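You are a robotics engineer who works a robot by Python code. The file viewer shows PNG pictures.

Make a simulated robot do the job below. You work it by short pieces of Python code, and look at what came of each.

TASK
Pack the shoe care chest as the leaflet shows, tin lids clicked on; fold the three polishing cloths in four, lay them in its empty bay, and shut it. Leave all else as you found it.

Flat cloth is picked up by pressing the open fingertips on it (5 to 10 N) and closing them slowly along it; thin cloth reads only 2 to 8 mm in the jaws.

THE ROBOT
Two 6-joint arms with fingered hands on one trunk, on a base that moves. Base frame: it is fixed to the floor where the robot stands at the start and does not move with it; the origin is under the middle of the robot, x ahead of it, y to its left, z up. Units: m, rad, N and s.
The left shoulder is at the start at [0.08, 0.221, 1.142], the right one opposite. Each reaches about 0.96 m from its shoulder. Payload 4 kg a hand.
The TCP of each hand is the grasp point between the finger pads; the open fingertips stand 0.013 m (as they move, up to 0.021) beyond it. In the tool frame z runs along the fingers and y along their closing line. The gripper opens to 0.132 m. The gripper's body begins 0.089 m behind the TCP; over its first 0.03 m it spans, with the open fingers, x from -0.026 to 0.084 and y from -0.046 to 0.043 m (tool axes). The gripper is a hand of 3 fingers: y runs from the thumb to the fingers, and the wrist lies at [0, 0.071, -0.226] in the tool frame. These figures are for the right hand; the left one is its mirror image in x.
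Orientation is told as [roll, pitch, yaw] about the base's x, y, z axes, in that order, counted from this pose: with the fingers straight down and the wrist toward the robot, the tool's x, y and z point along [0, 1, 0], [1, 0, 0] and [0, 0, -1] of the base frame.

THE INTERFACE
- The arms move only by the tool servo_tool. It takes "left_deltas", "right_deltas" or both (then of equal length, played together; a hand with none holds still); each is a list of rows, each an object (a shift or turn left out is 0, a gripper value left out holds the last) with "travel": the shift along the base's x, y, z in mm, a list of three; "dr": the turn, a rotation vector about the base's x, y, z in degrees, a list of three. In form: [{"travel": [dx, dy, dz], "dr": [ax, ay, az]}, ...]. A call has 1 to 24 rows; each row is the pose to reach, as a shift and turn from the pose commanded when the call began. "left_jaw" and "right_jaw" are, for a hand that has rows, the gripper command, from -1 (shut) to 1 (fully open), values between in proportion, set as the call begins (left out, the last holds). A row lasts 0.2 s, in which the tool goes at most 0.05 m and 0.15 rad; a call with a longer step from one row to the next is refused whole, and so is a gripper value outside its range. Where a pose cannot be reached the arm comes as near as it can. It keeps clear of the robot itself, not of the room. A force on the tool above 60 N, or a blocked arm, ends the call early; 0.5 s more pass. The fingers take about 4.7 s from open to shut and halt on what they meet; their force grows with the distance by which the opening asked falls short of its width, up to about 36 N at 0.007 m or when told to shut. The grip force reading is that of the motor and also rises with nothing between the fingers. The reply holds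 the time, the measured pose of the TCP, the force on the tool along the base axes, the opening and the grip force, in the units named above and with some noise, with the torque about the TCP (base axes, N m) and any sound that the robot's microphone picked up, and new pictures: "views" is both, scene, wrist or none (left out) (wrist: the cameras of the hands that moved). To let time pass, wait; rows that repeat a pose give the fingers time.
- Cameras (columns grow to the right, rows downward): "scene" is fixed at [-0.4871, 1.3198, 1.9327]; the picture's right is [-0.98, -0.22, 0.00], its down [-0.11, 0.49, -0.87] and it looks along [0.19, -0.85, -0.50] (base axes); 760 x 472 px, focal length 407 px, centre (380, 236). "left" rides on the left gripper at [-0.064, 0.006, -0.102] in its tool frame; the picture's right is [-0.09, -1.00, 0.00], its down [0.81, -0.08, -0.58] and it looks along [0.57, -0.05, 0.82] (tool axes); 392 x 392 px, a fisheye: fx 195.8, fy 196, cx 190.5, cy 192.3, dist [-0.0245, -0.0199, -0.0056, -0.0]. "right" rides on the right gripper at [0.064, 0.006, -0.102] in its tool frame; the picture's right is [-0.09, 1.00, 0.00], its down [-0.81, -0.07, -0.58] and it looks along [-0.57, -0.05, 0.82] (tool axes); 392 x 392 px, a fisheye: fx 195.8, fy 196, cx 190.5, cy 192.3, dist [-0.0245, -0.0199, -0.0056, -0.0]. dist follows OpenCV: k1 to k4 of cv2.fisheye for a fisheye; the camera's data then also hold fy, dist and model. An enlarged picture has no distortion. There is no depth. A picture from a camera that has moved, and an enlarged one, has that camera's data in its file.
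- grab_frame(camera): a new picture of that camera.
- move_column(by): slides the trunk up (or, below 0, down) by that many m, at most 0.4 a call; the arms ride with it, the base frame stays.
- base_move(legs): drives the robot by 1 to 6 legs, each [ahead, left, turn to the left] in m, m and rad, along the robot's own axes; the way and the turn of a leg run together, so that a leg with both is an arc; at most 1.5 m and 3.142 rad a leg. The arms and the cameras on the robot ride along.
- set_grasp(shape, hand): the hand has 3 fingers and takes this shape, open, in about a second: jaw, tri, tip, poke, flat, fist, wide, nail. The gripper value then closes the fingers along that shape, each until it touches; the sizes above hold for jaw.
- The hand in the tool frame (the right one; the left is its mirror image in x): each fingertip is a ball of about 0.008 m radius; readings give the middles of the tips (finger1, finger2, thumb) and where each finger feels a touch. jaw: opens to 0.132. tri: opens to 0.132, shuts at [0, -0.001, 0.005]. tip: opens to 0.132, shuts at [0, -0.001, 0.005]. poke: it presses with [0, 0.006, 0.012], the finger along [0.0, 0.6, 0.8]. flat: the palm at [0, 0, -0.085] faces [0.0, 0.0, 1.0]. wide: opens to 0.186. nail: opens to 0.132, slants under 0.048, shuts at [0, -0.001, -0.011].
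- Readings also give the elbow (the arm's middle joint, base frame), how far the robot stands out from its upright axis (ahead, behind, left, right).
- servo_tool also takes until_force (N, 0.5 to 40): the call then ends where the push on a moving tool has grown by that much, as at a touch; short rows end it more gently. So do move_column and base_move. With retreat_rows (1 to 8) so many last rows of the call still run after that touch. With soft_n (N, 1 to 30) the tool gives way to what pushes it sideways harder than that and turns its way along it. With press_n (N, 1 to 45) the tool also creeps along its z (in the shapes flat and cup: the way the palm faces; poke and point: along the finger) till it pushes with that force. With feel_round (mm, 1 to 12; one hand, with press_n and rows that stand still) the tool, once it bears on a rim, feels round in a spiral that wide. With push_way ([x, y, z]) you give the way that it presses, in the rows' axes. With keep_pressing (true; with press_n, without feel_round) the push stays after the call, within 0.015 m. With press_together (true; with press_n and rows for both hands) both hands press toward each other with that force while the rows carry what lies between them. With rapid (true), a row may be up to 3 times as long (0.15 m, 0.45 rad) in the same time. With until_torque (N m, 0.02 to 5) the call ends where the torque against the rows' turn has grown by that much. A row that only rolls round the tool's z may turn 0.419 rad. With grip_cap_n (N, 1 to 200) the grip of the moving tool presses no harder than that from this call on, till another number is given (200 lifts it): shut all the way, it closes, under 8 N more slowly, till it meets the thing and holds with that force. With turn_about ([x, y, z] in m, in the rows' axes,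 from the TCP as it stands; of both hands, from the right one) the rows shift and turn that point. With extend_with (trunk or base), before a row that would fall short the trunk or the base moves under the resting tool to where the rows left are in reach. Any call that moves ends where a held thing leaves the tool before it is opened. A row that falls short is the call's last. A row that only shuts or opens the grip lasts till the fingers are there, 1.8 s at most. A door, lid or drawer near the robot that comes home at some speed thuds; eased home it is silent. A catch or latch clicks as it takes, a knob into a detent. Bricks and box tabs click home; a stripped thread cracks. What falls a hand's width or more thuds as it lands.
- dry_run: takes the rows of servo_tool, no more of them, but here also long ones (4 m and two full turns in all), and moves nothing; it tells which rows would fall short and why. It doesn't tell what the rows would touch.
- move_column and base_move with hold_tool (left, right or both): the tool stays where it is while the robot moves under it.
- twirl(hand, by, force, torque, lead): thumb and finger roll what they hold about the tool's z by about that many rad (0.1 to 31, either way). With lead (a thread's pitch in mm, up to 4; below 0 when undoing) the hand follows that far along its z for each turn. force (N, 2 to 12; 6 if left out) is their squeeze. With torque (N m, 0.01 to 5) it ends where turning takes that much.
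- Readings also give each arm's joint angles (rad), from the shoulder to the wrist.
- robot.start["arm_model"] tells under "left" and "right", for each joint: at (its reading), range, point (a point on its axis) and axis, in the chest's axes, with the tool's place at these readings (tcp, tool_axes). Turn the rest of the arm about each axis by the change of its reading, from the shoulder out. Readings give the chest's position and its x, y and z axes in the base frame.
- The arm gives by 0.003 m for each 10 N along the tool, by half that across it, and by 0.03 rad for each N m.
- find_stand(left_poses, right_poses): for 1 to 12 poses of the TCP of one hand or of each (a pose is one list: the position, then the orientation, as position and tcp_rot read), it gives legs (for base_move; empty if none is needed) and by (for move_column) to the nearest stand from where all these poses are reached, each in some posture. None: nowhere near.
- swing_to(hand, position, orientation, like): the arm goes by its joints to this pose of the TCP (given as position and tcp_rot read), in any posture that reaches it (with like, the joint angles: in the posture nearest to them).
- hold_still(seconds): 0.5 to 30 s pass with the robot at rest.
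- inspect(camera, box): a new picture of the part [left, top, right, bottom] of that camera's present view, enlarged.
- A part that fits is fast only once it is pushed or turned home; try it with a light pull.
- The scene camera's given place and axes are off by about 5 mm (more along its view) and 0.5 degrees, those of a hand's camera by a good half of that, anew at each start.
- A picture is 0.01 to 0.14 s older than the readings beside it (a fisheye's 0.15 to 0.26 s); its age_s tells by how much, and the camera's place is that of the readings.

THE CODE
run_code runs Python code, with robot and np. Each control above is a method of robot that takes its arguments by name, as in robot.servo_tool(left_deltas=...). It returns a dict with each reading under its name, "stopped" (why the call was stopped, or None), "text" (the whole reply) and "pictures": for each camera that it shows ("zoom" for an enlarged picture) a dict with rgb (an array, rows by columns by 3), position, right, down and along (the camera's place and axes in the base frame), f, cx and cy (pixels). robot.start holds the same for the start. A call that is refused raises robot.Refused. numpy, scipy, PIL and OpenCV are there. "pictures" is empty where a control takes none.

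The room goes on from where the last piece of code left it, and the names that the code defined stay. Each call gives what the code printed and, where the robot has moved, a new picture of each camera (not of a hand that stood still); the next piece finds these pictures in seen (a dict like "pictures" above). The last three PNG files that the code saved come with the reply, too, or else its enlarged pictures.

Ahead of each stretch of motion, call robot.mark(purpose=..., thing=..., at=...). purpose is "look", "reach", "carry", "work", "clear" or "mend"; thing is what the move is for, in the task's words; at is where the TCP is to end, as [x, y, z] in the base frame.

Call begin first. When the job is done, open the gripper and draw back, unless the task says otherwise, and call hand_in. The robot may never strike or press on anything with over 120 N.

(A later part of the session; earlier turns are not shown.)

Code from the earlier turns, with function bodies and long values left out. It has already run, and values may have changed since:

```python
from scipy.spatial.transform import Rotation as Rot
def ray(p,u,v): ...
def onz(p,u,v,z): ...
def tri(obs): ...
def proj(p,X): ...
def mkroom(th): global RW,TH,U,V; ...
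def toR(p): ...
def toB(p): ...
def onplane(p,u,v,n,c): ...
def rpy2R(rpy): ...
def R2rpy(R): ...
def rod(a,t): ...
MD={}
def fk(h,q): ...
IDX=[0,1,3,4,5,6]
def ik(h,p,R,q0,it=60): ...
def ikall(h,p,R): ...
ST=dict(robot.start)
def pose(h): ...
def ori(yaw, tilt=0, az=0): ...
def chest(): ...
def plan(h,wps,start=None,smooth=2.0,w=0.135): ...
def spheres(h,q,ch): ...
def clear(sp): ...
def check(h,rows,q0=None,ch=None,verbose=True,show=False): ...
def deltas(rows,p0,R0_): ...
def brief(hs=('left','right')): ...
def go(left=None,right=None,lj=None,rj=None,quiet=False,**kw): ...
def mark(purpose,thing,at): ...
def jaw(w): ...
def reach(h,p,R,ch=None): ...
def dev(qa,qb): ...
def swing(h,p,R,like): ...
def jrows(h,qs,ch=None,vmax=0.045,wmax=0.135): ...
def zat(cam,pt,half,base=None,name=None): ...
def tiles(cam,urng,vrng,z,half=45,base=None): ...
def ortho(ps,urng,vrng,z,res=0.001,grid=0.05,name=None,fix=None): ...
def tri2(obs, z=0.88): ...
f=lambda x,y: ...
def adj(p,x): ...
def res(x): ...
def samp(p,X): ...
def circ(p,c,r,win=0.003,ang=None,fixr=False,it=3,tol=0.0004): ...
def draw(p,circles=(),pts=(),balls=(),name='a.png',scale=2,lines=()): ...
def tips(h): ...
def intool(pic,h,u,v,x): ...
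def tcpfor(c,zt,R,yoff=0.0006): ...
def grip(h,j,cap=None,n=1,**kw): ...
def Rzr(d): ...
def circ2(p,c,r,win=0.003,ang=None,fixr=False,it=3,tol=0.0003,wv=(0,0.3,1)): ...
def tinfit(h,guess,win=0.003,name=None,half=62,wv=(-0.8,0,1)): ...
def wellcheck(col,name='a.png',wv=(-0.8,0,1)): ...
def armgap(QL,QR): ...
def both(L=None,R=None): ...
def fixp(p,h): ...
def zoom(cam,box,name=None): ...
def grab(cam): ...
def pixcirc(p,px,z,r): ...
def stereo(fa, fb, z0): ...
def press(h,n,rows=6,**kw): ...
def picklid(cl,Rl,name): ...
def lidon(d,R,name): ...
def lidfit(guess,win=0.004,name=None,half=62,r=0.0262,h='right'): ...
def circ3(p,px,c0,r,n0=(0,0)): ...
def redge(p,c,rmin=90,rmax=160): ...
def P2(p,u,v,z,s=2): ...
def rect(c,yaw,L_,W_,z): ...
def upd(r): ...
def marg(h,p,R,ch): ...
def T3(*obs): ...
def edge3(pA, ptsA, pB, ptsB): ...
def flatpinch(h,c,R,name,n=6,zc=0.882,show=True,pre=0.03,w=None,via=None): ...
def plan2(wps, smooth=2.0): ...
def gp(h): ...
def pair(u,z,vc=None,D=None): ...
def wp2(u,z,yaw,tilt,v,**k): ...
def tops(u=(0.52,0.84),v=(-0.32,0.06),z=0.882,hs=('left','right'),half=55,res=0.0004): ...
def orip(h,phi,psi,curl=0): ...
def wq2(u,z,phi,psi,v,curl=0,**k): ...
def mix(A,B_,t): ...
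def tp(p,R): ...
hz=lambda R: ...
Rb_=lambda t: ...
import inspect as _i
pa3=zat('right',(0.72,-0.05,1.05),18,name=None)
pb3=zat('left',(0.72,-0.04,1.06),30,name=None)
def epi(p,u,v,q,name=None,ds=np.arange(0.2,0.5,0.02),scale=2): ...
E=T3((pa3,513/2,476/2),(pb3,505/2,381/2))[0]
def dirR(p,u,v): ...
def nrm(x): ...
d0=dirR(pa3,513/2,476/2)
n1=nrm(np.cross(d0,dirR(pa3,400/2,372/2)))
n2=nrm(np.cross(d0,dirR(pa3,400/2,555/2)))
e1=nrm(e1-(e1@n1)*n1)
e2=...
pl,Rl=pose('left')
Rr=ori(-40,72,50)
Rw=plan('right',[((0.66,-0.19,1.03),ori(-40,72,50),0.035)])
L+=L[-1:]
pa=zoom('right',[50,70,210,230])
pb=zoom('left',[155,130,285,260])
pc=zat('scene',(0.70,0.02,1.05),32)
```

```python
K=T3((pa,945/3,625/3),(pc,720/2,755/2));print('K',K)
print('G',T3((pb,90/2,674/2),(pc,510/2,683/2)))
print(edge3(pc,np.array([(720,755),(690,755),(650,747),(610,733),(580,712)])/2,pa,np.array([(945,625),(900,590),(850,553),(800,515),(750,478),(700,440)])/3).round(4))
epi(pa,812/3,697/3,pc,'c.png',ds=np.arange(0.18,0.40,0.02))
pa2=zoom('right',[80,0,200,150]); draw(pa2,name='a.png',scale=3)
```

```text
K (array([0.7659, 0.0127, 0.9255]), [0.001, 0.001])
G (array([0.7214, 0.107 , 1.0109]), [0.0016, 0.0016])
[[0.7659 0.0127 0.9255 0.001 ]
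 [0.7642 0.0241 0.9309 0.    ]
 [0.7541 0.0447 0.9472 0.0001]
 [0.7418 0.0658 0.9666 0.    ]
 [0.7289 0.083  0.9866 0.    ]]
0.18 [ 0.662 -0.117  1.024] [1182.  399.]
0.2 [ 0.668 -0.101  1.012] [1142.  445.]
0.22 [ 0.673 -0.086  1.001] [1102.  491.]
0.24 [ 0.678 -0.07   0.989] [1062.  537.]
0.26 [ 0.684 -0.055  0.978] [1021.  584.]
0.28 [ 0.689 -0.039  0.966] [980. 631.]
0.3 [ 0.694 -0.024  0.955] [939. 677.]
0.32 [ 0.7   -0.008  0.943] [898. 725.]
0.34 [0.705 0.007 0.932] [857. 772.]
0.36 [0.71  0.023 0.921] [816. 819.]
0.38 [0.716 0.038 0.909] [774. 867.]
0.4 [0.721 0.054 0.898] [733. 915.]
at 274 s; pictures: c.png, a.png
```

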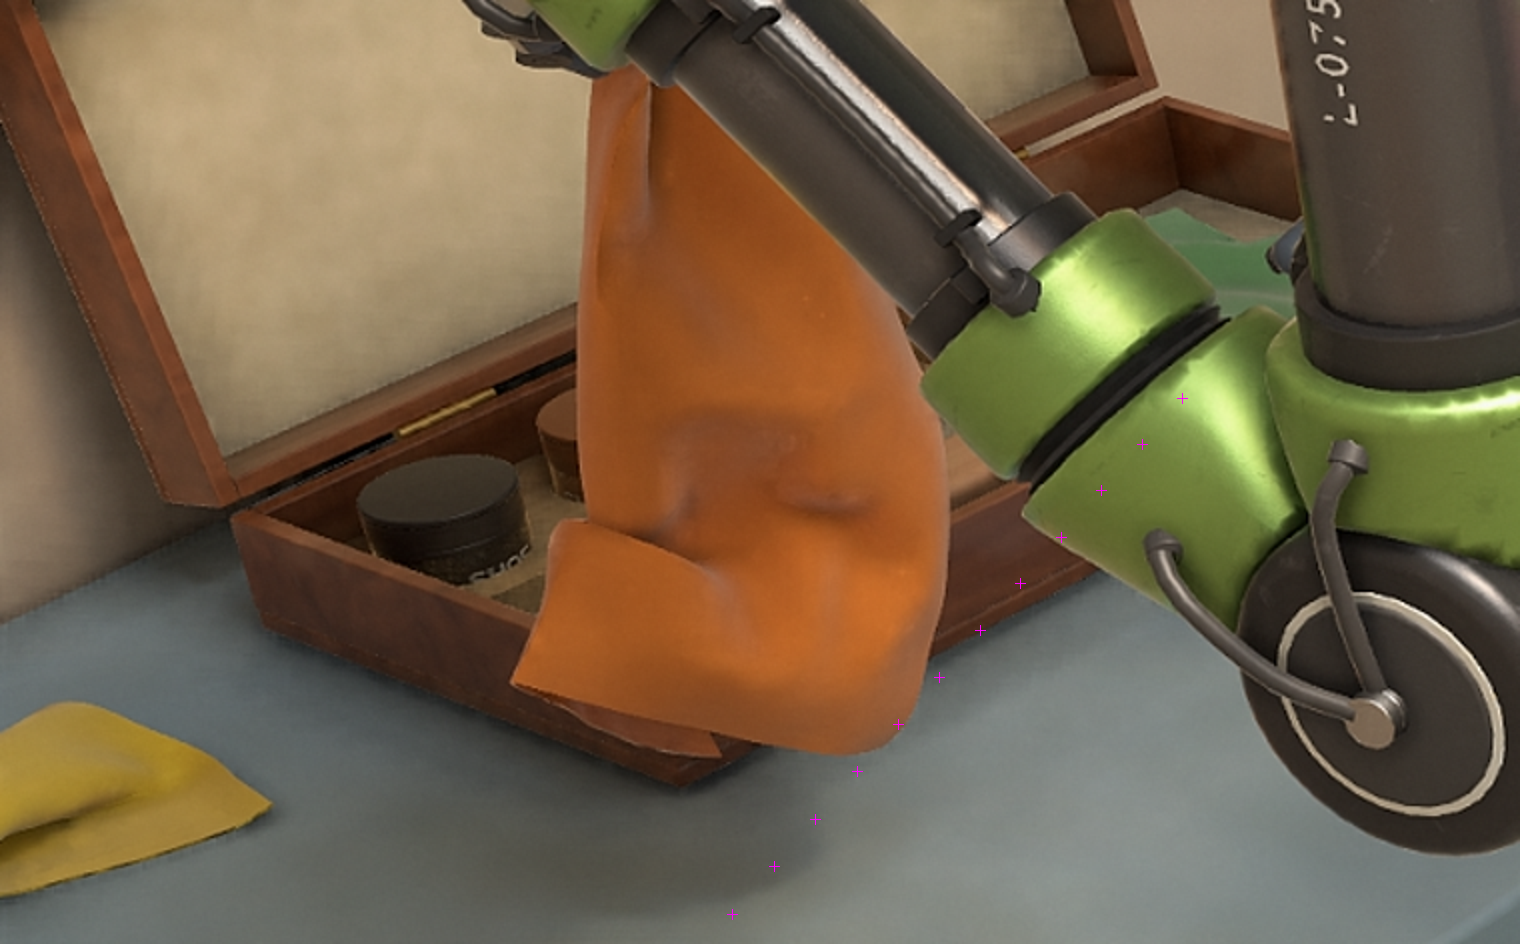

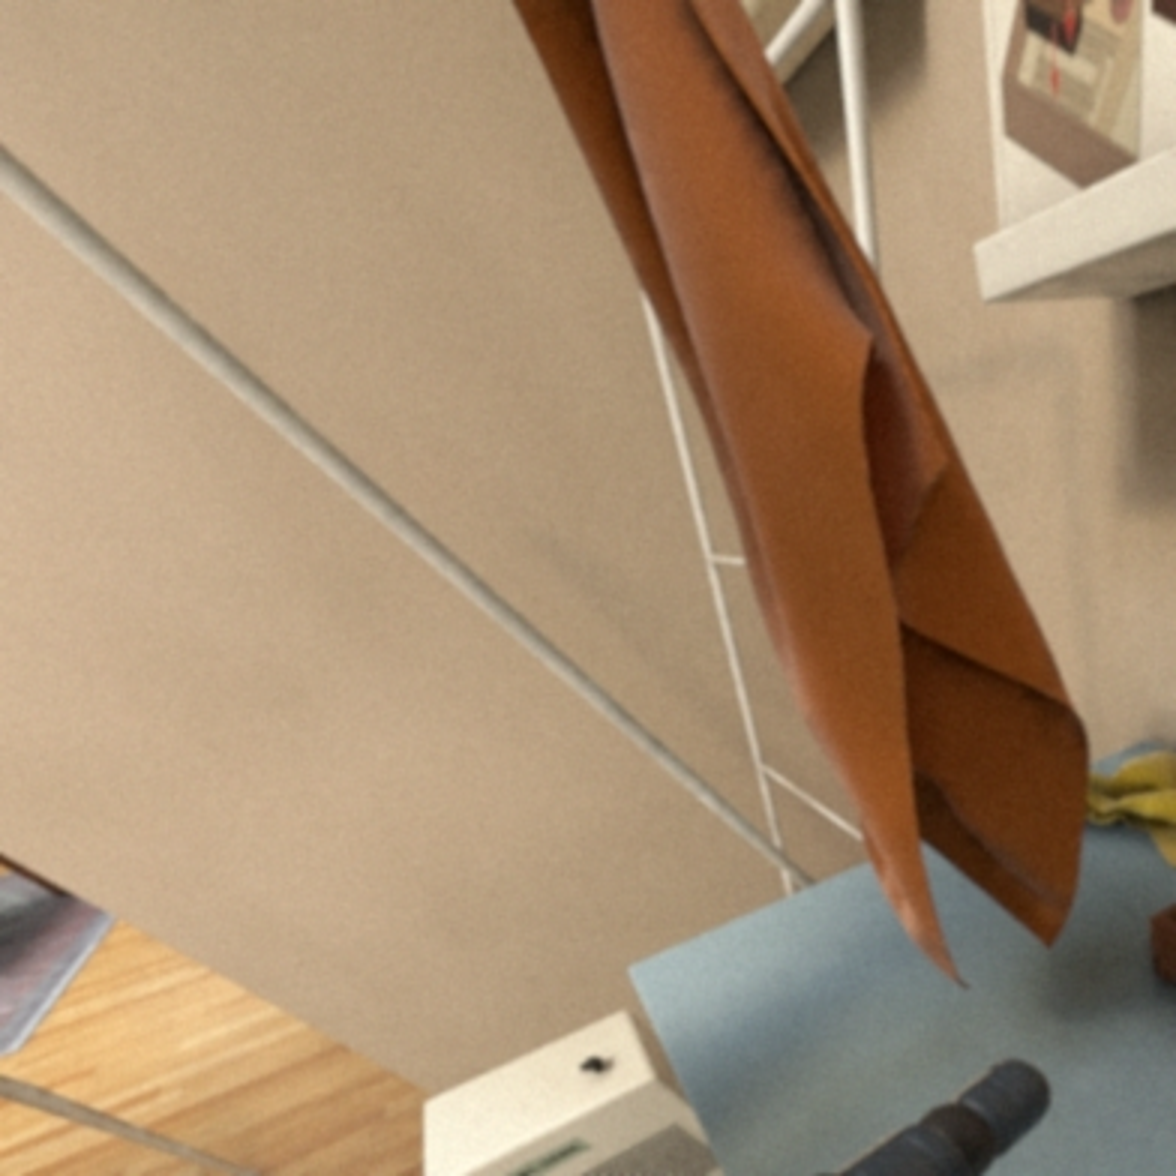

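```python
pa3=zat('right',(0.70,-0.008,0.965),28); draw(pa3,name='a.png',scale=3)
pc3=zat('scene',(0.70,0.0,0.97),14); draw(pc3,name='c.png')
```

```text
at 274 s; pictures: a.png, c.png
```

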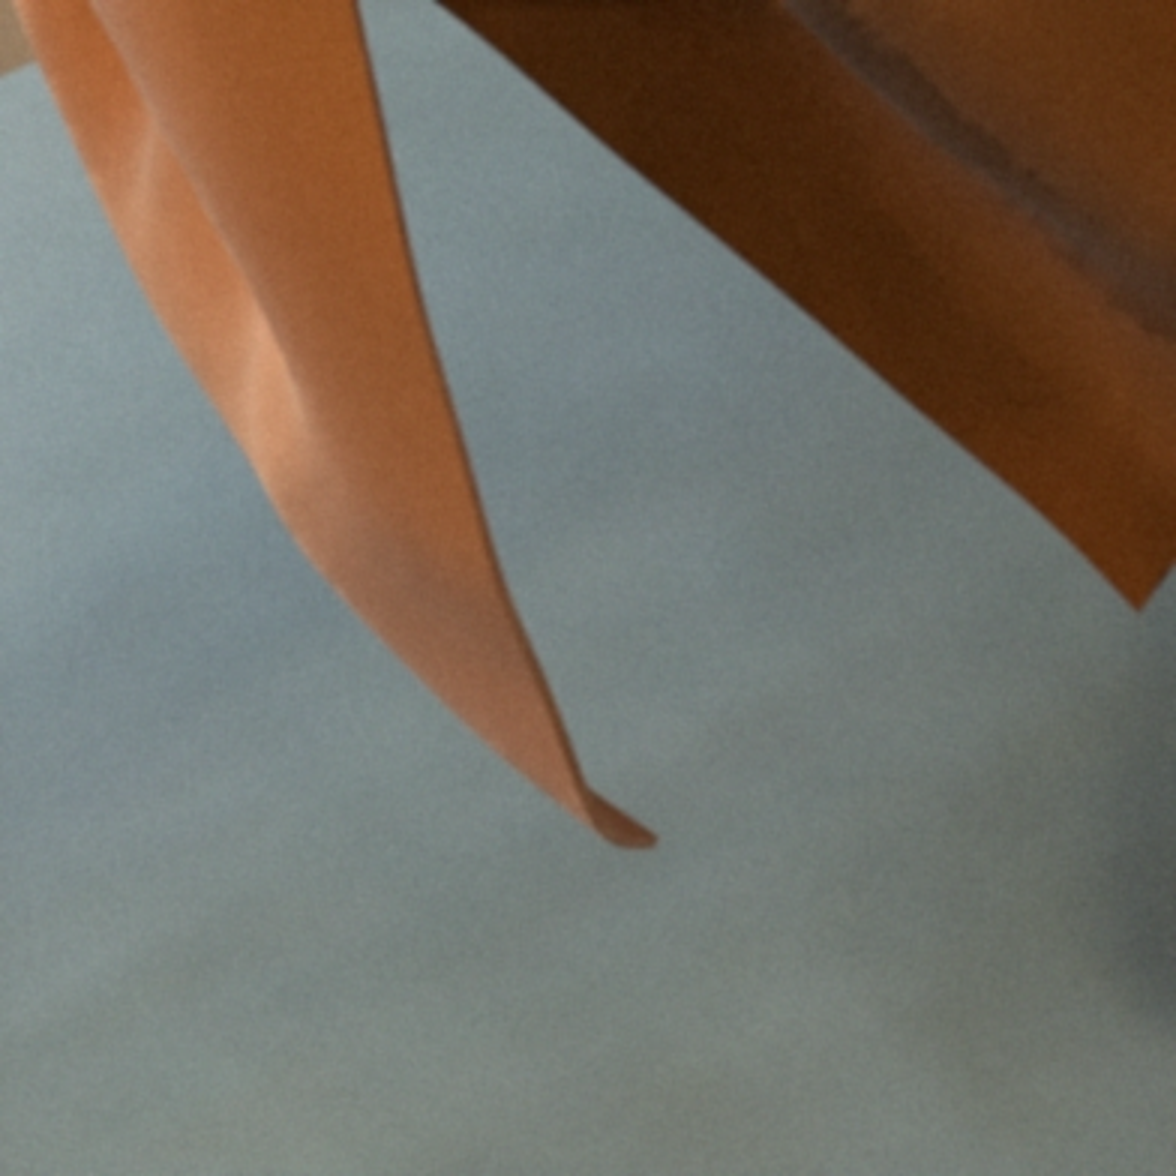

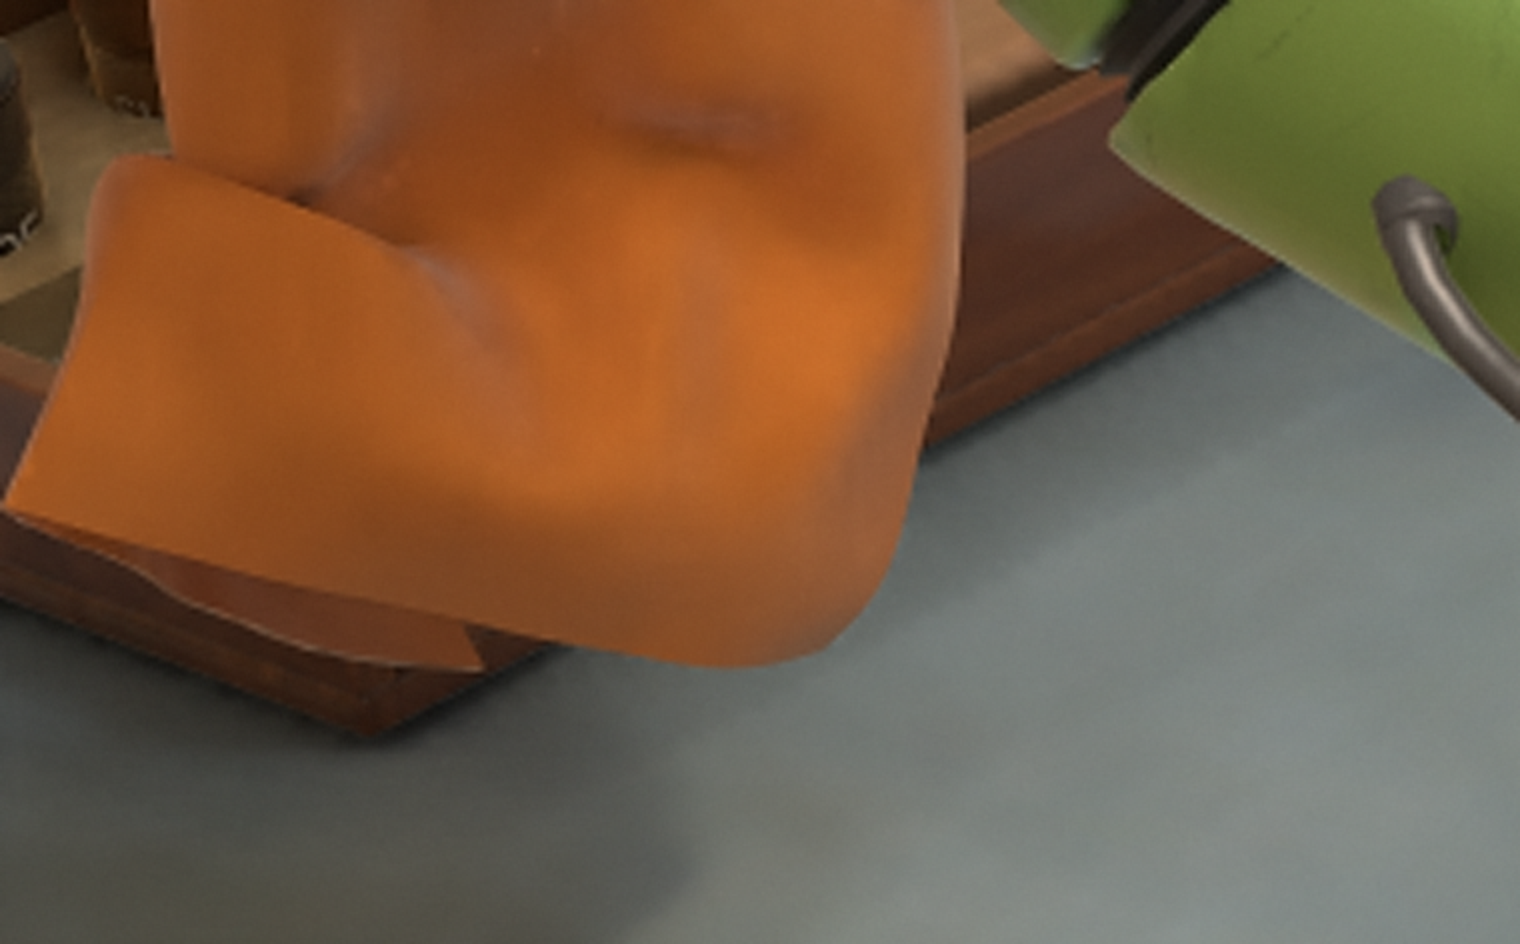

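```python
eA=np.array([(358,0),(380,120),(402,220),(430,330),(462,440),(497,575),(540,680),(585,790),(655,840)])/3
eB=np.array([(15,0),(90,170),(160,320),(235,440),(305,555),(400,660),(500,755),(600,835),(655,845)])/3
sA=np.array([(958,0),(965,150),(958,300),(935,400),(915,480),(900,550),(875,600),(830,648)])/2
sB=np.array([(8,505),(200,565),(400,610),(560,645),(700,668),(770,665),(830,648),(875,600)])/2
print(edge3(pa3,eA,pc3,sA).round(4));print(edge3(pa3,eB,pc3,sB).round(4))
```

```text
[[ 0.686  -0.0413  1.0347  0.0008]
 [ 0.6852 -0.0399  1.0278  0.    ]
 [ 0.6847 -0.0381  1.0209  0.0001]
 [ 0.6842 -0.0359  1.0124  0.0001]
 [ 0.6842 -0.0327  1.0026  0.0001]
 [ 0.684  -0.0283  0.9897  0.0001]
 [ 0.6857 -0.0225  0.9767  0.    ]
 [ 0.6877 -0.0153  0.9611  0.    ]
 [ 0.6917 -0.0155  0.9537  0.    ]]
[[0.6975 0.0842 0.9938 0.0001]
 [0.6936 0.0706 0.9838 0.0001]
 [0.6905 0.0585 0.9749 0.0001]
 [0.6894 0.0483 0.9673 0.0001]
 [0.6881 0.0379 0.9604 0.0001]
 [0.6894 0.0277 0.9531 0.0001]
 [0.6911 0.0164 0.9469 0.    ]
 [0.6935 0.005  0.9423 0.    ]
 [0.6973 0.0028 0.94   0.    ]]
at 274 s; pictures: none, as the robot has not moved
```

```python
ch=chest();print(ch[0],ST['left_elbow'] if 'left_elbow' in ST else [k for k in ST])
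print(MD['right']['rng'].round(2))
def Rze(az,e,flip=False):
    a=np.radians(az);e=np.radians(e);z=np.array([np.cos(a)*np.cos(e),np.sin(a)*np.cos(e),np.sin(e)]);y=np.array([np.sin(a),-np.cos(a),0])*(-1 if flip else 1)
    return np.stack([np.cross(y,z),y,z],1)
def iksol(h,p,R,q0=None,ch=None):
    c,C=ch or chest();q,e=ik(h,C.T@(np.array(p)-c),C.T@R,np.array(ST[h+'_joint angles'] if q0 is None else q0),80)
    m=np.minimum(q-MD[h]['rng'][:,0],MD[h]['rng'][:,1]-q)[IDX].min();cl=clear(spheres(h,q,(c,C)));k=min(cl,key=cl.get)
    return round(e,4),round(m,2),k,round(cl[k],3),q.round(2)
for az in (90,70,50):
  for e in (20,35,50):
    for z in (1.0,1.06,1.12):
        print(az,e,z,iksol('right',(0.69,-0.03,z),Rze(az,e)))
```

```text
[ 0.23   -0.125   1.5116] [0.319, 0.01, 1.135]
[[-1.87  1.87]
 [-1.15  2.16]
 [ 0.    0.  ]
 [ 0.03  2.57]
 [-2.86  2.86]
 [-2.01  2.01]
 [-3.    3.  ]]
90 20 1.0 (np.float64(0.0307), np.float64(0.0), 'wrist-table', np.float64(-0.001), array([-0.22,  0.46,  0.  ,  0.43,  1.45, -2.01, -0.87]))
90 20 1.06 (np.float64(0.05), np.float64(0.0), 'wrist-chest', np.float64(0.023), array([-0.22,  0.42,  0.  ,  0.63,  1.56, -2.01, -0.68]))
90 20 1.12 (np.float64(0.0418), np.float64(0.0), 'wrist-chest', np.float64(0.058), array([-0.22,  0.29,  0.  ,  1.03,  1.73, -2.01, -0.36]))
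90 35 1.0 (np.float64(0.0799), np.float64(0.0), 'wrist-table', np.float64(-0.016), array([-0.27,  0.43,  0.  ,  0.43,  1.58, -2.01, -1.  ]))
90 35 1.06 (np.float64(0.0788), np.float64(0.0), 'wrist-table', np.float64(0.004), array([-0.27,  0.47,  0.  ,  0.43,  1.62, -2.01, -0.95]))
90 35 1.12 (np.float64(0.0825), np.float64(0.0), 'wrist-chest', np.float64(0.026), array([-0.27,  0.43,  0.  ,  0.63,  1.78, -2.01, -0.73]))
90 50 1.0 (np.float64(0.1318), np.float64(0.0), 'wrist-table', np.float64(-0.024), array([-0.33,  0.4 ,  0.  ,  0.43,  1.72, -2.01, -1.11]))
90 50 1.06 (np.float64(0.1241), np.float64(0.0), 'wrist-table', np.float64(-0.006), array([-0.33,  0.45,  0.  ,  0.43,  1.76, -2.01, -1.06]))
90 50 1.12 (np.float64(0.1331), np.float64(0.0), 'wrist-table', np.float64(0.015), array([-0.33,  0.5 ,  0.  ,  0.43,  1.8 , -2.01, -1.  ]))
70 20 1.0 (np.float64(0.0), np.float64(0.17), 'wrist-table', np.float64(-0.029), array([-0.24,  0.29,  0.  ,  0.62,  1.7 , -1.84, -0.86]))
70 20 1.06 (np.float64(0.0), np.float64(0.21), 'wrist-table', np.float64(0.028), array([-0.24,  0.13,  0.  ,  1.06,  1.77, -1.8 , -0.57]))
70 20 1.12 (np.float64(0.0), np.float64(0.26), 'wrist-table', np.float64(0.087), array([-0.24,  0.05,  0.  ,  1.34,  1.81, -1.75, -0.36]))
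70 35 1.0 (np.float64(0.0354), np.float64(0.03), 'wrist-table', np.float64(-0.043), array([-0.3 ,  0.35,  0.  ,  0.43,  1.82, -1.98, -1.11]))
70 35 1.06 (np.float64(0.0), np.float64(0.05), 'wrist-table', np.float64(-0.02), array([-0.3 ,  0.33,  0.  ,  0.59,  1.86, -1.96, -0.99]))
70 35 1.12 (np.float64(0.0), np.float64(0.15), 'wrist-table', np.float64(0.037), array([-0.3 ,  0.16,  0.  ,  1.04,  1.96, -1.86, -0.7 ]))
70 50 1.0 (np.float64(0.079), np.float64(0.03), 'wrist-table', np.float64(-0.045), array([-0.36,  0.35,  0.  ,  0.43,  1.94, -1.98, -1.24]))
70 50 1.06 (np.float64(0.0552), np.float64(0.0), 'wrist-table', np.float64(-0.028), array([-0.37,  0.39,  0.  ,  0.43,  1.94, -2.01, -1.22]))
70 50 1.12 (np.float64(0.0214), np.float64(0.0), 'wrist-table', np.float64(-0.003), array([-0.37,  0.38,  0.  ,  0.56,  2.02, -2.01, -1.1 ]))
50 20 1.0 (np.float64(0.0), np.float64(0.55), 'wrist-table', np.float64(-0.029), array([-0.35,  0.04,  0.  ,  0.96,  1.97, -1.46, -0.86]))
50 20 1.06 (np.float64(0.0), np.float64(0.63), 'wrist-table', np.float64(0.029), array([-0.35, -0.07,  0.  ,  1.29,  1.93, -1.38, -0.66]))
50 20 1.12 (np.float64(0.0), np.float64(0.69), 'wrist-table', np.float64(0.087), array([-0.35, -0.13,  0.  ,  1.54,  1.89, -1.32, -0.47]))
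50 35 1.0 (np.float64(0.0084), np.float64(0.08), 'wrist-table', np.float64(-0.052), array([-0.39,  0.43,  0.  ,  0.12,  2.05, -1.81, -1.44]))
50 35 1.06 (np.float64(0.0), np.float64(0.42), 'wrist-table', np.float64(-0.02), array([-0.39,  0.09,  0.  ,  0.92,  2.1 , -1.59, -1.04]))
50 35 1.12 (np.float64(0.0), np.float64(0.53), 'wrist-table', np.float64(0.038), array([-0.39, -0.02,  0.  ,  1.26,  2.1 , -1.47, -0.84]))
50 50 1.0 (np.float64(0.0655), np.float64(0.13), 'wrist-table', np.float64(-0.052), array([-0.43,  0.26,  0.  ,  0.51,  2.22, -1.88, -1.39]))
50 50 1.06 (np.float64(0.0126), np.float64(0.0), 'wrist-table', np.float64(-0.044), array([-0.44,  0.53,  0.  ,  0.03,  2.11, -1.99, -1.61]))
50 50 1.12 (np.float64(0.0), np.float64(0.3), 'wrist-table', np.float64(-0.002), array([-0.44,  0.17,  0.  ,  0.88,  2.22, -1.71, -1.19]))
at 274 s; pictures: none, as the robot has not moved
```

```python
pl,Rl=pose('left');Hc=np.array([0.687,0.005,0.967])
for dzt in (0,0.07):
  chx=(ch[0]+[0,0,dzt],ch[1])
  for turn in (-15,-30):
    for roll in (0,-15,-30):
      for pit in (0,-12):
        Q=Rzr(turn)@rod([1,0,0],np.radians(roll))@rod([0,1,0],np.radians(pit))
        off=Q@(Hc-pl)
        for zt in (1.34,):
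            p=np.array([0.73,0.05,zt])
            print(dzt,turn,roll,pit,(p+off).round(3),[float(x) if not isinstance(x,(str,np.ndarray)) else x for x in iksol('left',p,Q@Rl,ch=chx)])
```

```text
0 -15 0 0 [0.708 0.036 1.097] [0.0974, 0.0, 'fore-rack2', 0.149, array([ 0.35,  0.4 ,  0.  ,  2.38,  1.53, -2.01,  1.29])]
0 -15 0 -12 [0.757 0.023 1.099] [0.0523, 0.0, 'fore-rack2', 0.148, array([ 0.38,  0.27,  0.  ,  2.44,  1.43, -2.01,  1.  ])]
0 -15 -15 0 [ 0.692 -0.024  1.111] [0.0358, 0.0, 'fore-rack2', 0.129, array([ 0.41,  0.33,  0.  ,  2.31,  1.68, -2.01,  1.3 ])]
0 -15 -15 -12 [ 0.741 -0.037  1.112] [0.0, 0.01, 'fore-rack2', 0.126, array([ 0.44,  0.2 ,  0.  ,  2.37,  1.6 , -2.  ,  1.03])]
0 -15 -30 0 [ 0.677 -0.079  1.139] [0.0, 0.05, 'fore-rack2', 0.11, array([ 0.46,  0.25,  0.  ,  2.23,  1.82, -1.96,  1.28])]
0 -15 -30 -12 [ 0.727 -0.091  1.141] [0.0, 0.15, 'fore-rack2', 0.107, array([ 0.47,  0.13,  0.  ,  2.3 ,  1.75, -1.86,  1.05])]
0 -30 0 0 [0.705 0.042 1.097] [0.1422, 0.0, 'fore-rack2', 0.131, array([ 0.38,  0.48,  0.  ,  2.22,  1.73, -2.01,  1.19])]
0 -30 0 -12 [0.749 0.016 1.099] [0.1032, 0.0, 'fore-rack2', 0.123, array([ 0.42,  0.36,  0.  ,  2.27,  1.65, -2.01,  0.9 ])]
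0 -30 -15 0 [ 0.674 -0.012  1.111] [0.0922, 0.0, 'fore-rack2', 0.12, array([ 0.41,  0.43,  0.  ,  2.12,  1.87, -2.01,  1.23])]
0 -30 -15 -12 [ 0.718 -0.037  1.112] [0.0563, 0.0, 'fore-rack2', 0.112, array([ 0.45,  0.32,  0.  ,  2.18,  1.8 , -2.01,  0.98])]
0 -30 -30 0 [ 0.646 -0.061  1.139] [0.0456, 0.0, 'fore-rack2', 0.11, array([ 0.43,  0.37,  0.  ,  2.03,  2.  , -2.01,  1.26])]
0 -30 -30 -12 [ 0.69  -0.086  1.141] [0.0108, 0.0, 'fore-rack2', 0.101, array([ 0.46,  0.26,  0.  ,  2.11,  1.93, -2.01,  1.04])]
0.07 -15 0 0 [0.708 0.036 1.097] [0.0862, 0.0, 'fore-rack2', 0.165, array([ 0.34,  0.21,  0.  ,  2.35,  1.35, -2.01,  1.01])]
0.07 -15 0 -12 [0.757 0.023 1.099] [0.0326, 0.0, 'fore-rack2', 0.162, array([ 0.38,  0.08,  0.  ,  2.38,  1.28, -2.01,  0.72])]
0.07 -15 -15 0 [ 0.692 -0.024  1.111] [0.0396, 0.0, 'fore-rack2', 0.142, array([ 0.41,  0.17,  0.  ,  2.25,  1.55, -2.01,  1.04])]
0.07 -15 -15 -12 [ 0.741 -0.037  1.112] [0.0, 0.02, 'wrist-rack2', 0.135, array([ 0.44,  0.05,  0.  ,  2.29,  1.49, -1.99,  0.78])]
0.07 -15 -30 0 [ 0.677 -0.079  1.139] [0.0, 0.0, 'fore-rack2', 0.118, array([ 0.46,  0.12,  0.  ,  2.15,  1.73, -2.  ,  1.06])]
0.07 -15 -30 -12 [ 0.727 -0.091  1.141] [0.0, 0.12, 'wrist-rack2', 0.109, array([ 0.47,  0.01,  0.  ,  2.19,  1.68, -1.89,  0.82])]
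0.07 -30 0 0 [0.705 0.042 1.097] [0.1489, 0.0, 'fore-rack2', 0.145, array([ 0.39,  0.32,  0.  ,  2.19,  1.53, -2.01,  0.91])]
0.07 -30 0 -12 [0.749 0.016 1.099] [0.1032, 0.0, 'fore-rack2', 0.137, array([ 0.42,  0.21,  0.  ,  2.22,  1.47, -2.01,  0.63])]
0.07 -30 -15 0 [ 0.674 -0.012  1.111] [0.1102, 0.0, 'fore-rack2', 0.126, array([ 0.42,  0.3 ,  0.  ,  2.07,  1.71, -2.01,  0.99])]
0.07 -30 -15 -12 [ 0.718 -0.037  1.112] [0.0698, 0.0, 'fore-rack2', 0.118, array([ 0.45,  0.19,  0.  ,  2.11,  1.66, -2.01,  0.73])]
0.07 -30 -30 0 [ 0.646 -0.061  1.139] [0.0732, 0.0, 'fore-rack2', 0.114, array([ 0.44,  0.26,  0.  ,  1.95,  1.88, -2.01,  1.05])]
0.07 -30 -30 -12 [ 0.69  -0.086  1.141] [0.0349, 0.0, 'fore-rack2', 0.105, array([ 0.47,  0.16,  0.  ,  2.01,  1.83, -2.01,  0.82])]
at 274 s; pictures: none, as the robot has not moved
```

```python
Q=Rzr(-18)@rod([1,0,0],np.radians(-30))@rod([0,1,0],np.radians(-12))
L=plan('left',[((0.73,0.06,1.345),Q@Rl,0.028)])
Rw=plan('right',[((0.645,-0.18,1.10),Rze(60,18),0.03)])
n=max(len(L),len(Rw));L+=L[-1:]*(n+1-len(L));print(both(L,Rw))
```

```text
left rows 8 ikerr 0.0000 margin 0.03 (5, 2) dq 0.18 qend [ 0.5   0.18  0.    2.25  1.81 -1.91  1.06] [('fore-rack2', 0.099, 7), ('fore-rack3', 0.099, 7), ('wrist-rack2', 0.11, 5)]
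right rows 7 ikerr 0.0000 margin 0.02 (5, 6) dq 0.10 qend [ 0.19 -0.18  0.    1.55  1.75 -1.99 -0.32] [('wrist-table', 0.074, 6), ('fore-table', 0.118, 6), ('hand-table', 0.118, 6)]
arm gap 0.240 ('fing', 'fing', 0)
0.23986403916378968
at 274 s; pictures: none, as the robot has not moved
```

```python
Rw=plan('right',[((0.645,-0.18,1.10),Rze(54,18),0.03)]);both(L,Rw)
mark('reach','orange polishing cloth',(0.645,-0.18,1.10))
r=go(L,Rw)
pa=zoom('right',[90,40,250,200]); draw(pa,name='a.png',scale=3)
pb=zoom('left',[155,130,285,260]); draw(pb,name='b.png')
pc=zat('scene',(0.72,0.0,1.18),32); draw(pc,name='c.png')
```

```text
left rows 8 ikerr 0.0000 margin 0.03 (5, 2) dq 0.18 qend [ 0.5   0.18  0.    2.25  1.81 -1.91  1.06] [('fore-rack2', 0.099, 7), ('fore-rack3', 0.099, 7), ('wrist-rack2', 0.11, 5)]
right rows 7 ikerr 0.0000 margin 0.12 (5, 6) dq 0.11 qend [ 0.18 -0.24  0.    1.6   1.76 -1.89 -0.35] [('wrist-table', 0.074, 6), ('hand-table', 0.118, 6), ('fore-table', 0.119, 6)]
arm gap 0.240 ('fing', 'fing', 0)
["left joints allow a turn about the tool's z of: [0.175, -2.094]", "right joints allow a turn about the tool's z of: [1.745, -2.443]"]
left p [0.7307 0.0609 1.3453] z [ 0.7   -0.688 -0.19 ] yaw 46.3 F [ 1.1  2.3 -2.4] w 0.0 g 25.0 q [ 0.51  0.18  0.    2.26  1.82 -1.91  1.06]
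right p [ 0.6456 -0.1801  1.1   ] z [0.561 0.768 0.309] yaw -36.2 F [-6.6 -0.5 -0.1] w 0.0346 g 0.0 q [ 0.18 -0.25  0.    1.61  1.76 -1.88 -0.35]
at 278 s; pictures: scene, right, left, a.png, b.png, c.png
```

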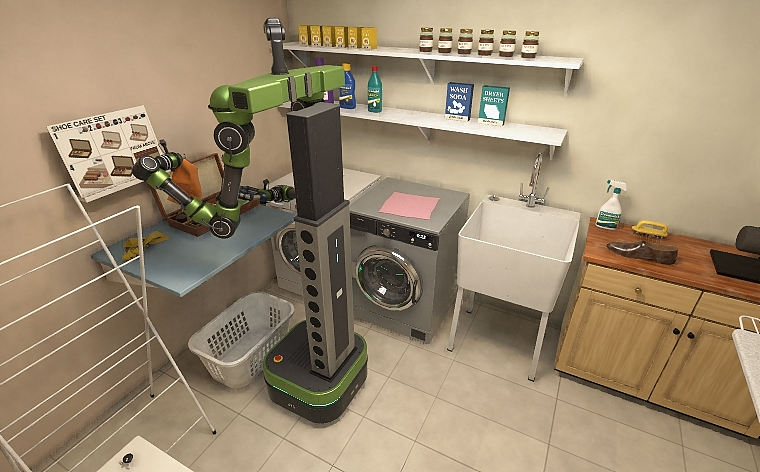

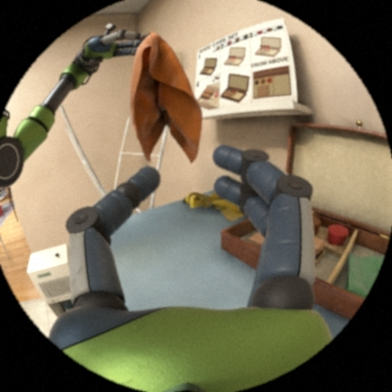

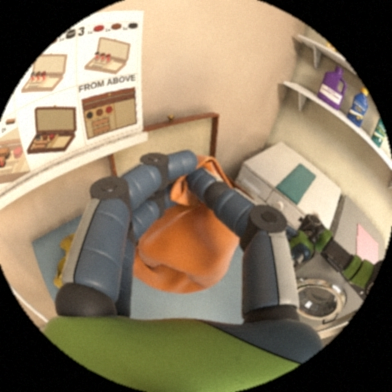

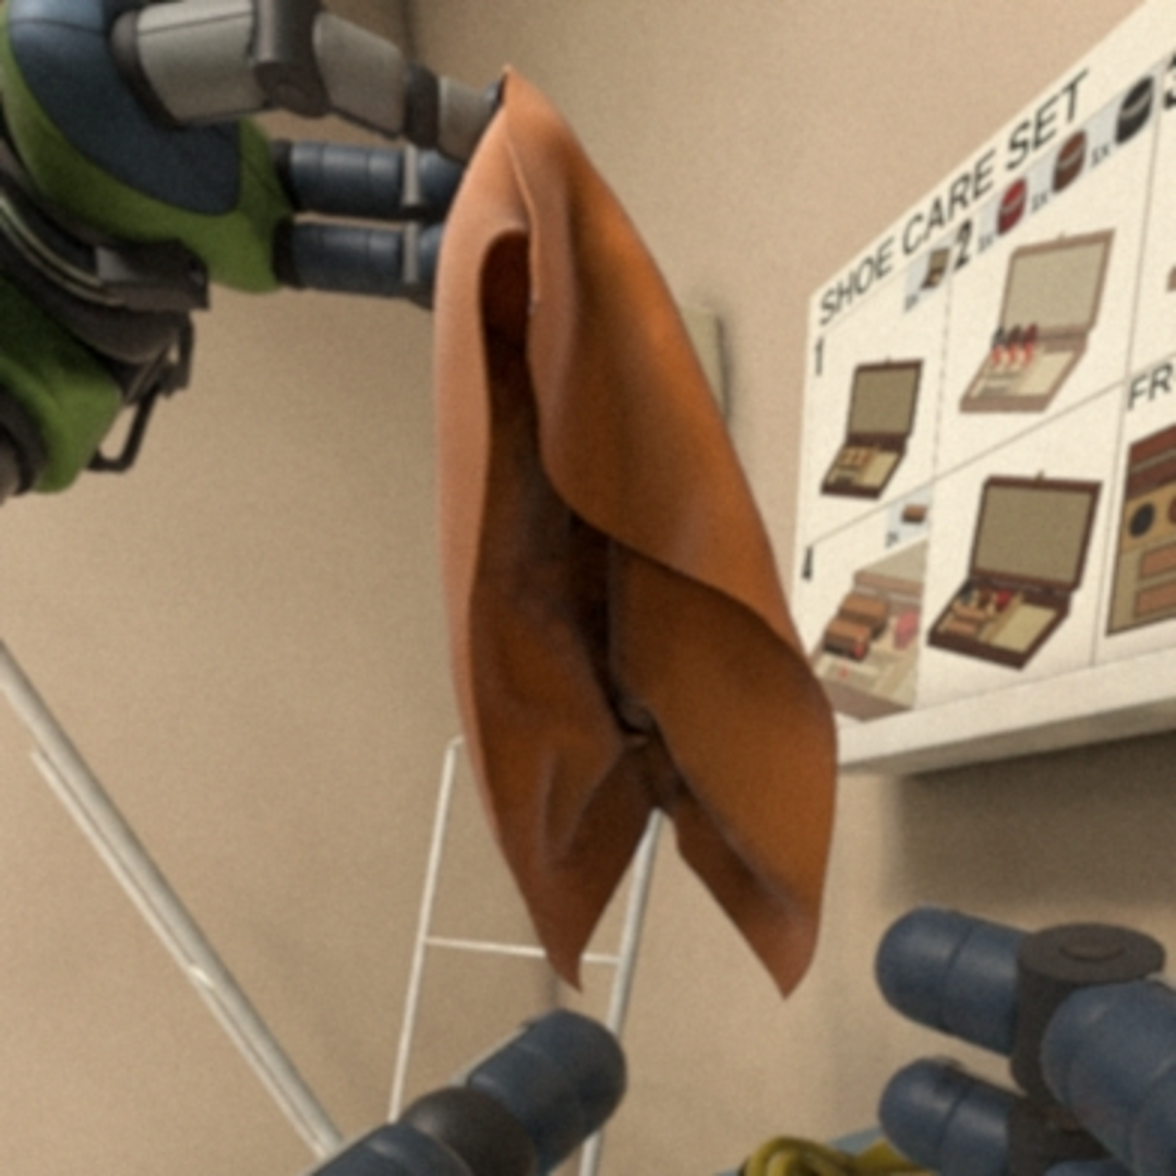

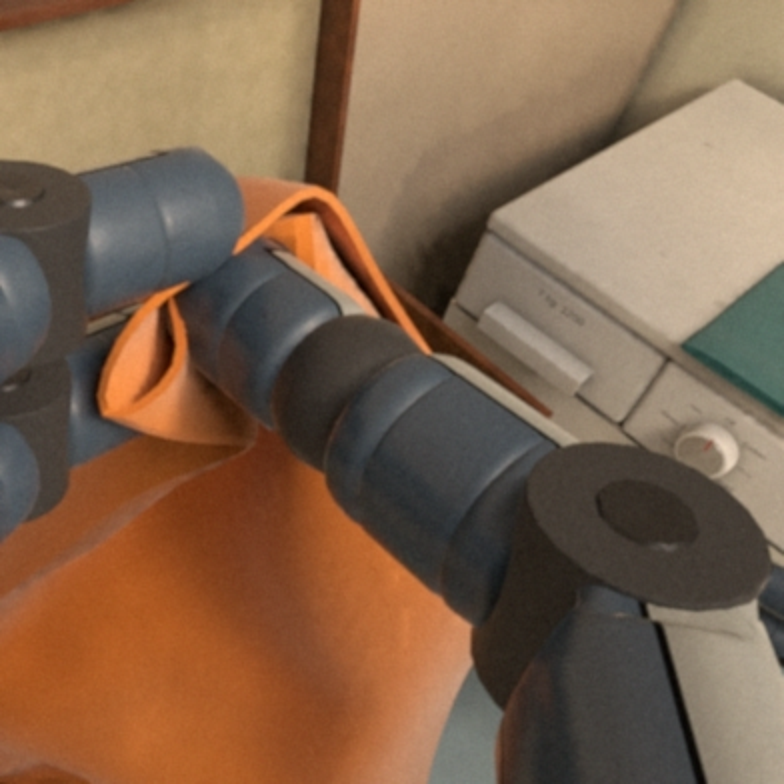

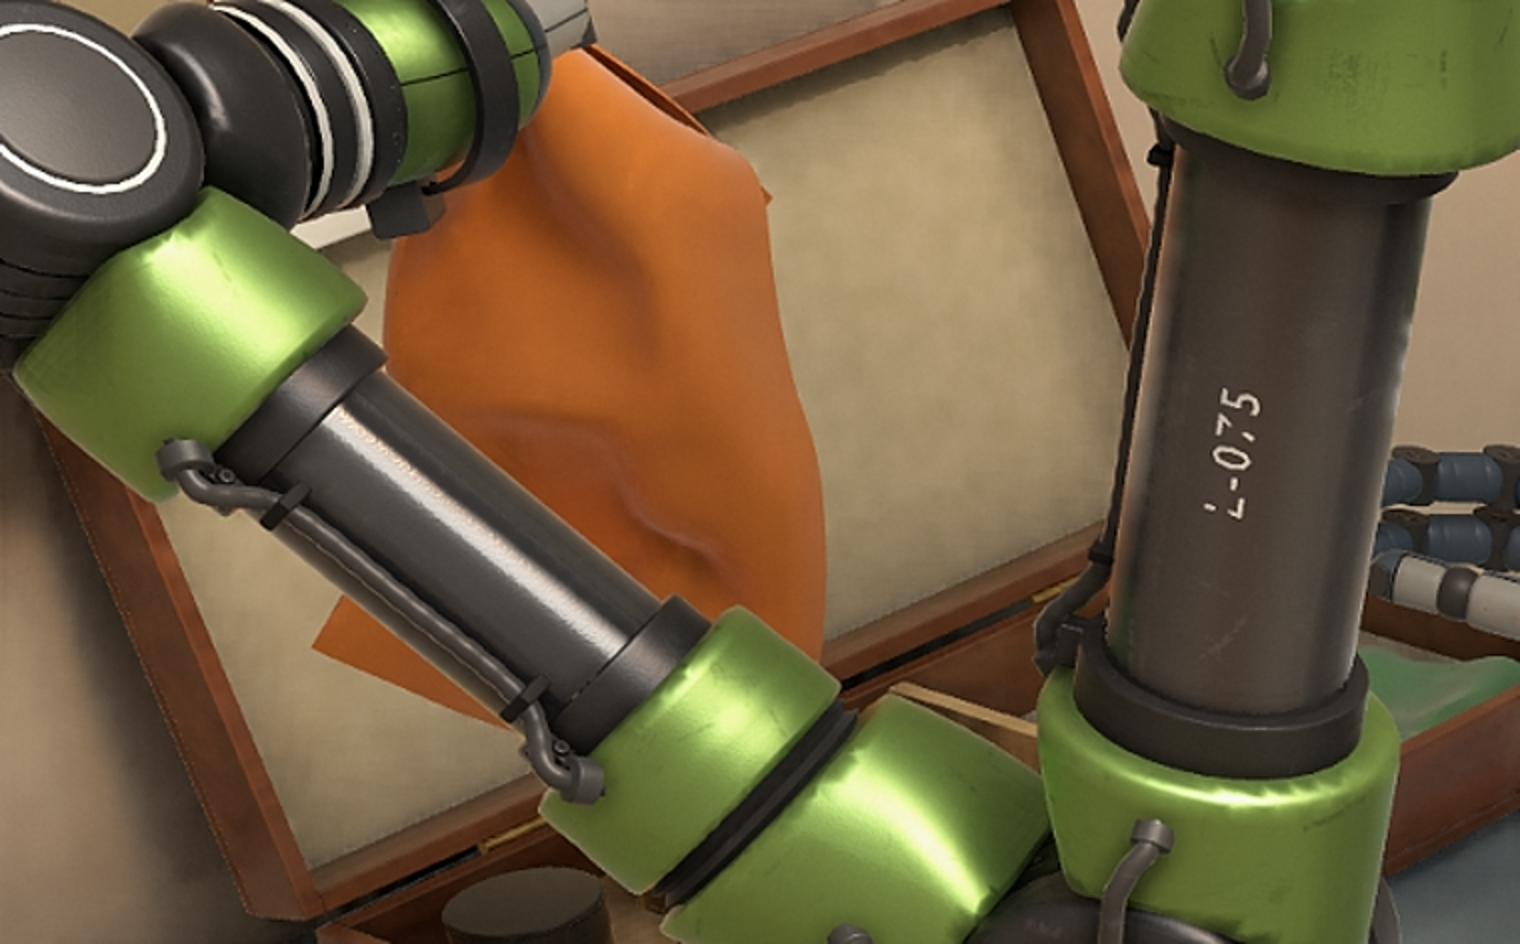

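```python
from scipy.optimize import least_squares
g0=np.array([0.7046,0.0245,1.2098]);g1=pose('left')[0]
H0=np.array([0.698,-0.005,0.938]);K0=np.array([0.7659,0.0127,0.9255]);G0=np.array([0.7214,0.107,1.0109])
def dray(p,u,v,x):
    o,d=ray(p,u,v);w=toB(x)-o;return w-(w@d)*d
def res(x):
    Q=Rot.from_rotvec(x[:3]).as_matrix();f=lambda P:g1+x[3:]+Q@(P-g0)
    return np.r_[dray(pa,582/3,992/3,f(H0)),dray(pa,785/3,998/3,f(K0)),dray(pc,312/2,648/2,f(G0)),dray(pa,657/3,805/3,f(G0)),0.3*x[3:]]
s=least_squares(res,np.zeros(6));Q=Rot.from_rotvec(s.x[:3]).as_matrix();f=lambda P:g1+s.x[3:]+Q@(np.array(P)-g0)
print(np.degrees(s.x[:3]),s.x[3:],np.abs(s.fun).max());print('H',f(H0),'K',f(K0),'G',f(G0),T3((pc,312/2,648/2),(pa,657/3,805/3)))
eAold=[(0.686,-0.0413,1.0347),(0.6842,-0.0327,1.0026),(0.684,-0.0283,0.9897),(0.6857,-0.0225,0.9767),(0.6877,-0.0153,0.9611)]
eBold=[(0.6936,0.0706,0.9838),(0.6894,0.0483,0.9673),(0.6894,0.0277,0.9531),(0.6935,0.005,0.9423)]
print([f(x).round(3) for x in eAold],[f(x).round(3) for x in eBold])
draw(pa,pts=[f(x) for x in eAold+eBold+[H0,K0,G0]],name='a.png',scale=3)
print(edge3(pa,np.array([(482,280),(488,400),(480,520),(470,620),(475,720),(495,830)])/3,pc,np.array([(745,160),(768,200),(778,310),(800,400),(820,470),(827,560),(822,660)])/2).round(4))
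```

```text
[ -4.7396  -1.2782 -33.6349] [0.0022 0.0085 0.0123] 0.0037015222092283144
H [0.7104 0.0256 1.0886] K [0.7767 0.0017 1.0779] G [0.7922 0.1117 1.1543] (array([0.7926, 0.1124, 1.1539]), [0.0028, 0.0028])
[array([0.681, 0.01 , 1.187]), array([0.684, 0.016, 1.154]), array([0.686, 0.018, 1.141]), array([0.691, 0.021, 1.128]), array([0.696, 0.025, 1.112])] [array([0.749, 0.095, 1.129]), array([0.733, 0.077, 1.114]), array([0.721, 0.059, 1.101]), array([0.712, 0.037, 1.092])]
[[ 0.6968 -0.0046  1.2802  0.0001]
 [ 0.6943 -0.003   1.2541  0.0002]
 [ 0.6893  0.0033  1.2272  0.0002]
 [ 0.6832  0.0073  1.2027  0.0001]
 [ 0.681   0.011   1.1764  0.0001]
 [ 0.6837  0.0172  1.1453  0.0002]]
at 278 s; pictures: a.png
```

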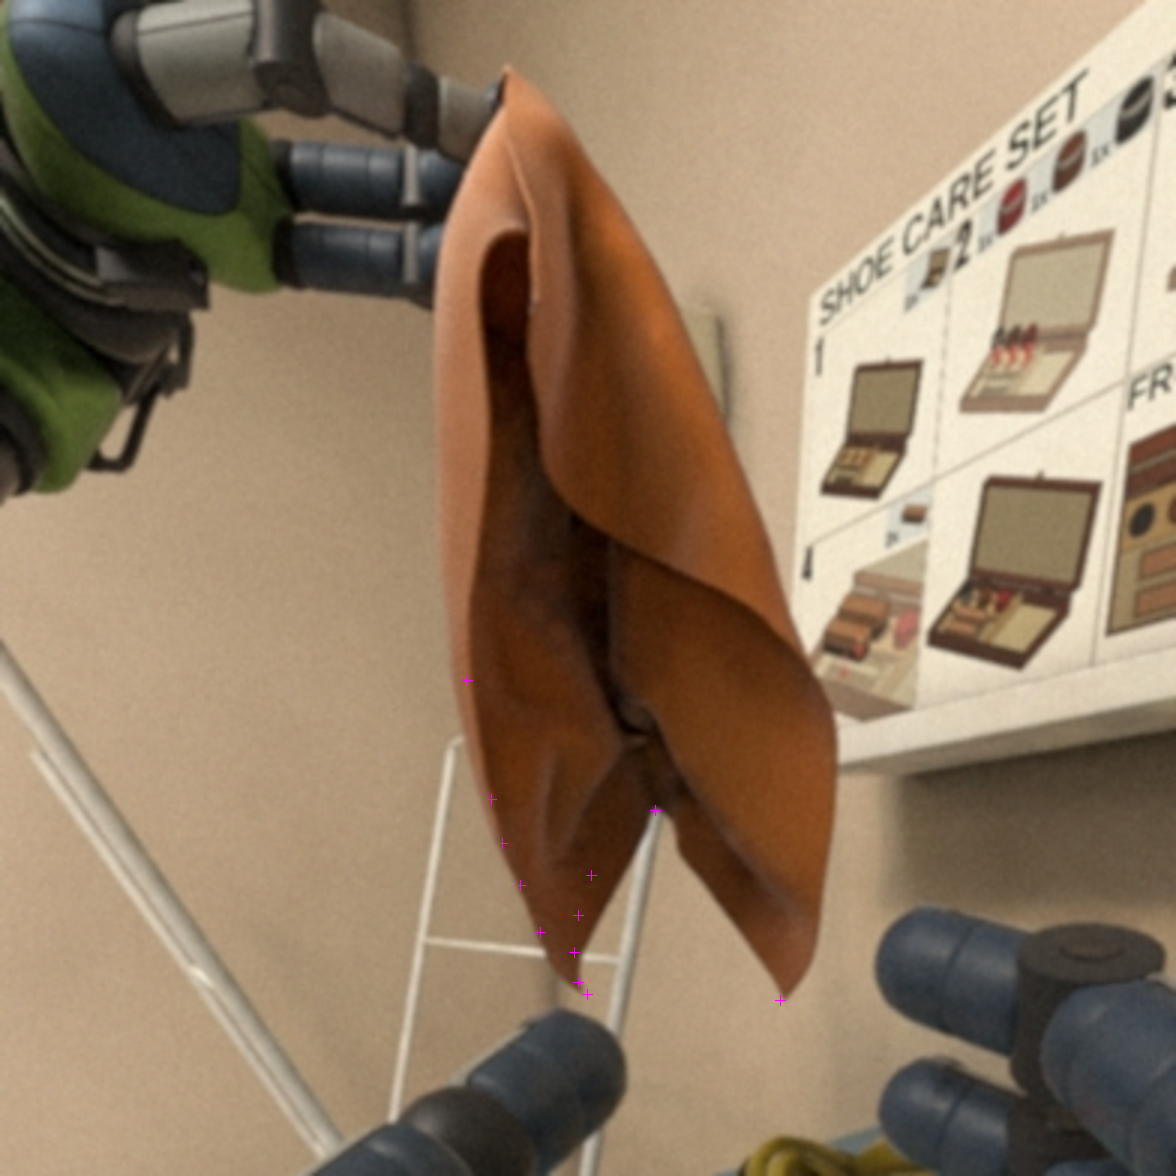

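```python
pl,Rl=pose('left')
dz=0.035
A_=nrm([-0.36,-0.17,0.92]);B_=nrm([0.47,0.78,0.40]);y_=nrm(np.cross(B_,A_));print(y_)
def Rzy(z,y):
    z=nrm(z);y=np.array(y,float);y=nrm(y-(y@z)*z);return np.stack([np.cross(y,z),y,z],1)
gc=np.array([0.706,0.041,1.120+dz])
print(iksol('left',pl+[0,0,dz],Rl))
for az,e in [(58,40),(58,45),(62,42),(55,45)]:
    Rg=Rzy(Rze(az,e)[:,2],y_);pg=gc-0.005*Rg[:,2]
    print(az,e,np.degrees(np.arctan2(Rg[:,2]@A_,Rg[:,2]@B_)).round(),iksol('right',pg,Rg),iksol('right',pg-0.05*nrm(Rze(az,10)[:,2]),Rg))
```

```text
[ 0.7897 -0.5794  0.2019]
(np.float64(0.0), np.float64(0.13), 'fore-rack2', np.float64(0.102), array([ 0.5 ,  0.25,  0.  ,  2.28,  1.85, -1.88,  1.17]))
58 40 19.0 (np.float64(0.0), np.float64(0.59), 'wrist-table', np.float64(0.064), array([-0.49,  0.13,  0.  ,  1.16,  2.05, -1.42, -0.99])) (np.float64(0.0), np.float64(0.53), 'wrist-table', np.float64(0.055), array([-0.43,  0.02,  0.  ,  1.27,  2.02, -1.48, -0.96]))
58 45 24.0 (np.float64(0.0), np.float64(0.52), 'wrist-table', np.float64(0.049), array([-0.51,  0.19,  0.  ,  1.04,  2.11, -1.49, -1.11])) (np.float64(0.0), np.float64(0.47), 'wrist-table', np.float64(0.04), array([-0.45,  0.07,  0.  ,  1.16,  2.09, -1.54, -1.07]))
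62 42 22.0 (np.float64(0.0), np.float64(0.51), 'wrist-table', np.float64(0.06), array([-0.48,  0.18,  0.  ,  1.09,  2.03, -1.5 , -1.03])) (np.float64(0.0), np.float64(0.45), 'wrist-table', np.float64(0.051), array([-0.4 ,  0.07,  0.  ,  1.2 ,  2.  , -1.56, -1.  ]))
55 45 24.0 (np.float64(0.0), np.float64(0.55), 'wrist-table', np.float64(0.048), array([-0.53,  0.18,  0.  ,  1.05,  2.15, -1.46, -1.12])) (np.float64(0.0), np.float64(0.51), 'wrist-table', np.float64(0.039), array([-0.47,  0.06,  0.  ,  1.18,  2.12, -1.5 , -1.08]))
at 278 s; pictures: none, as the robot has not moved
```

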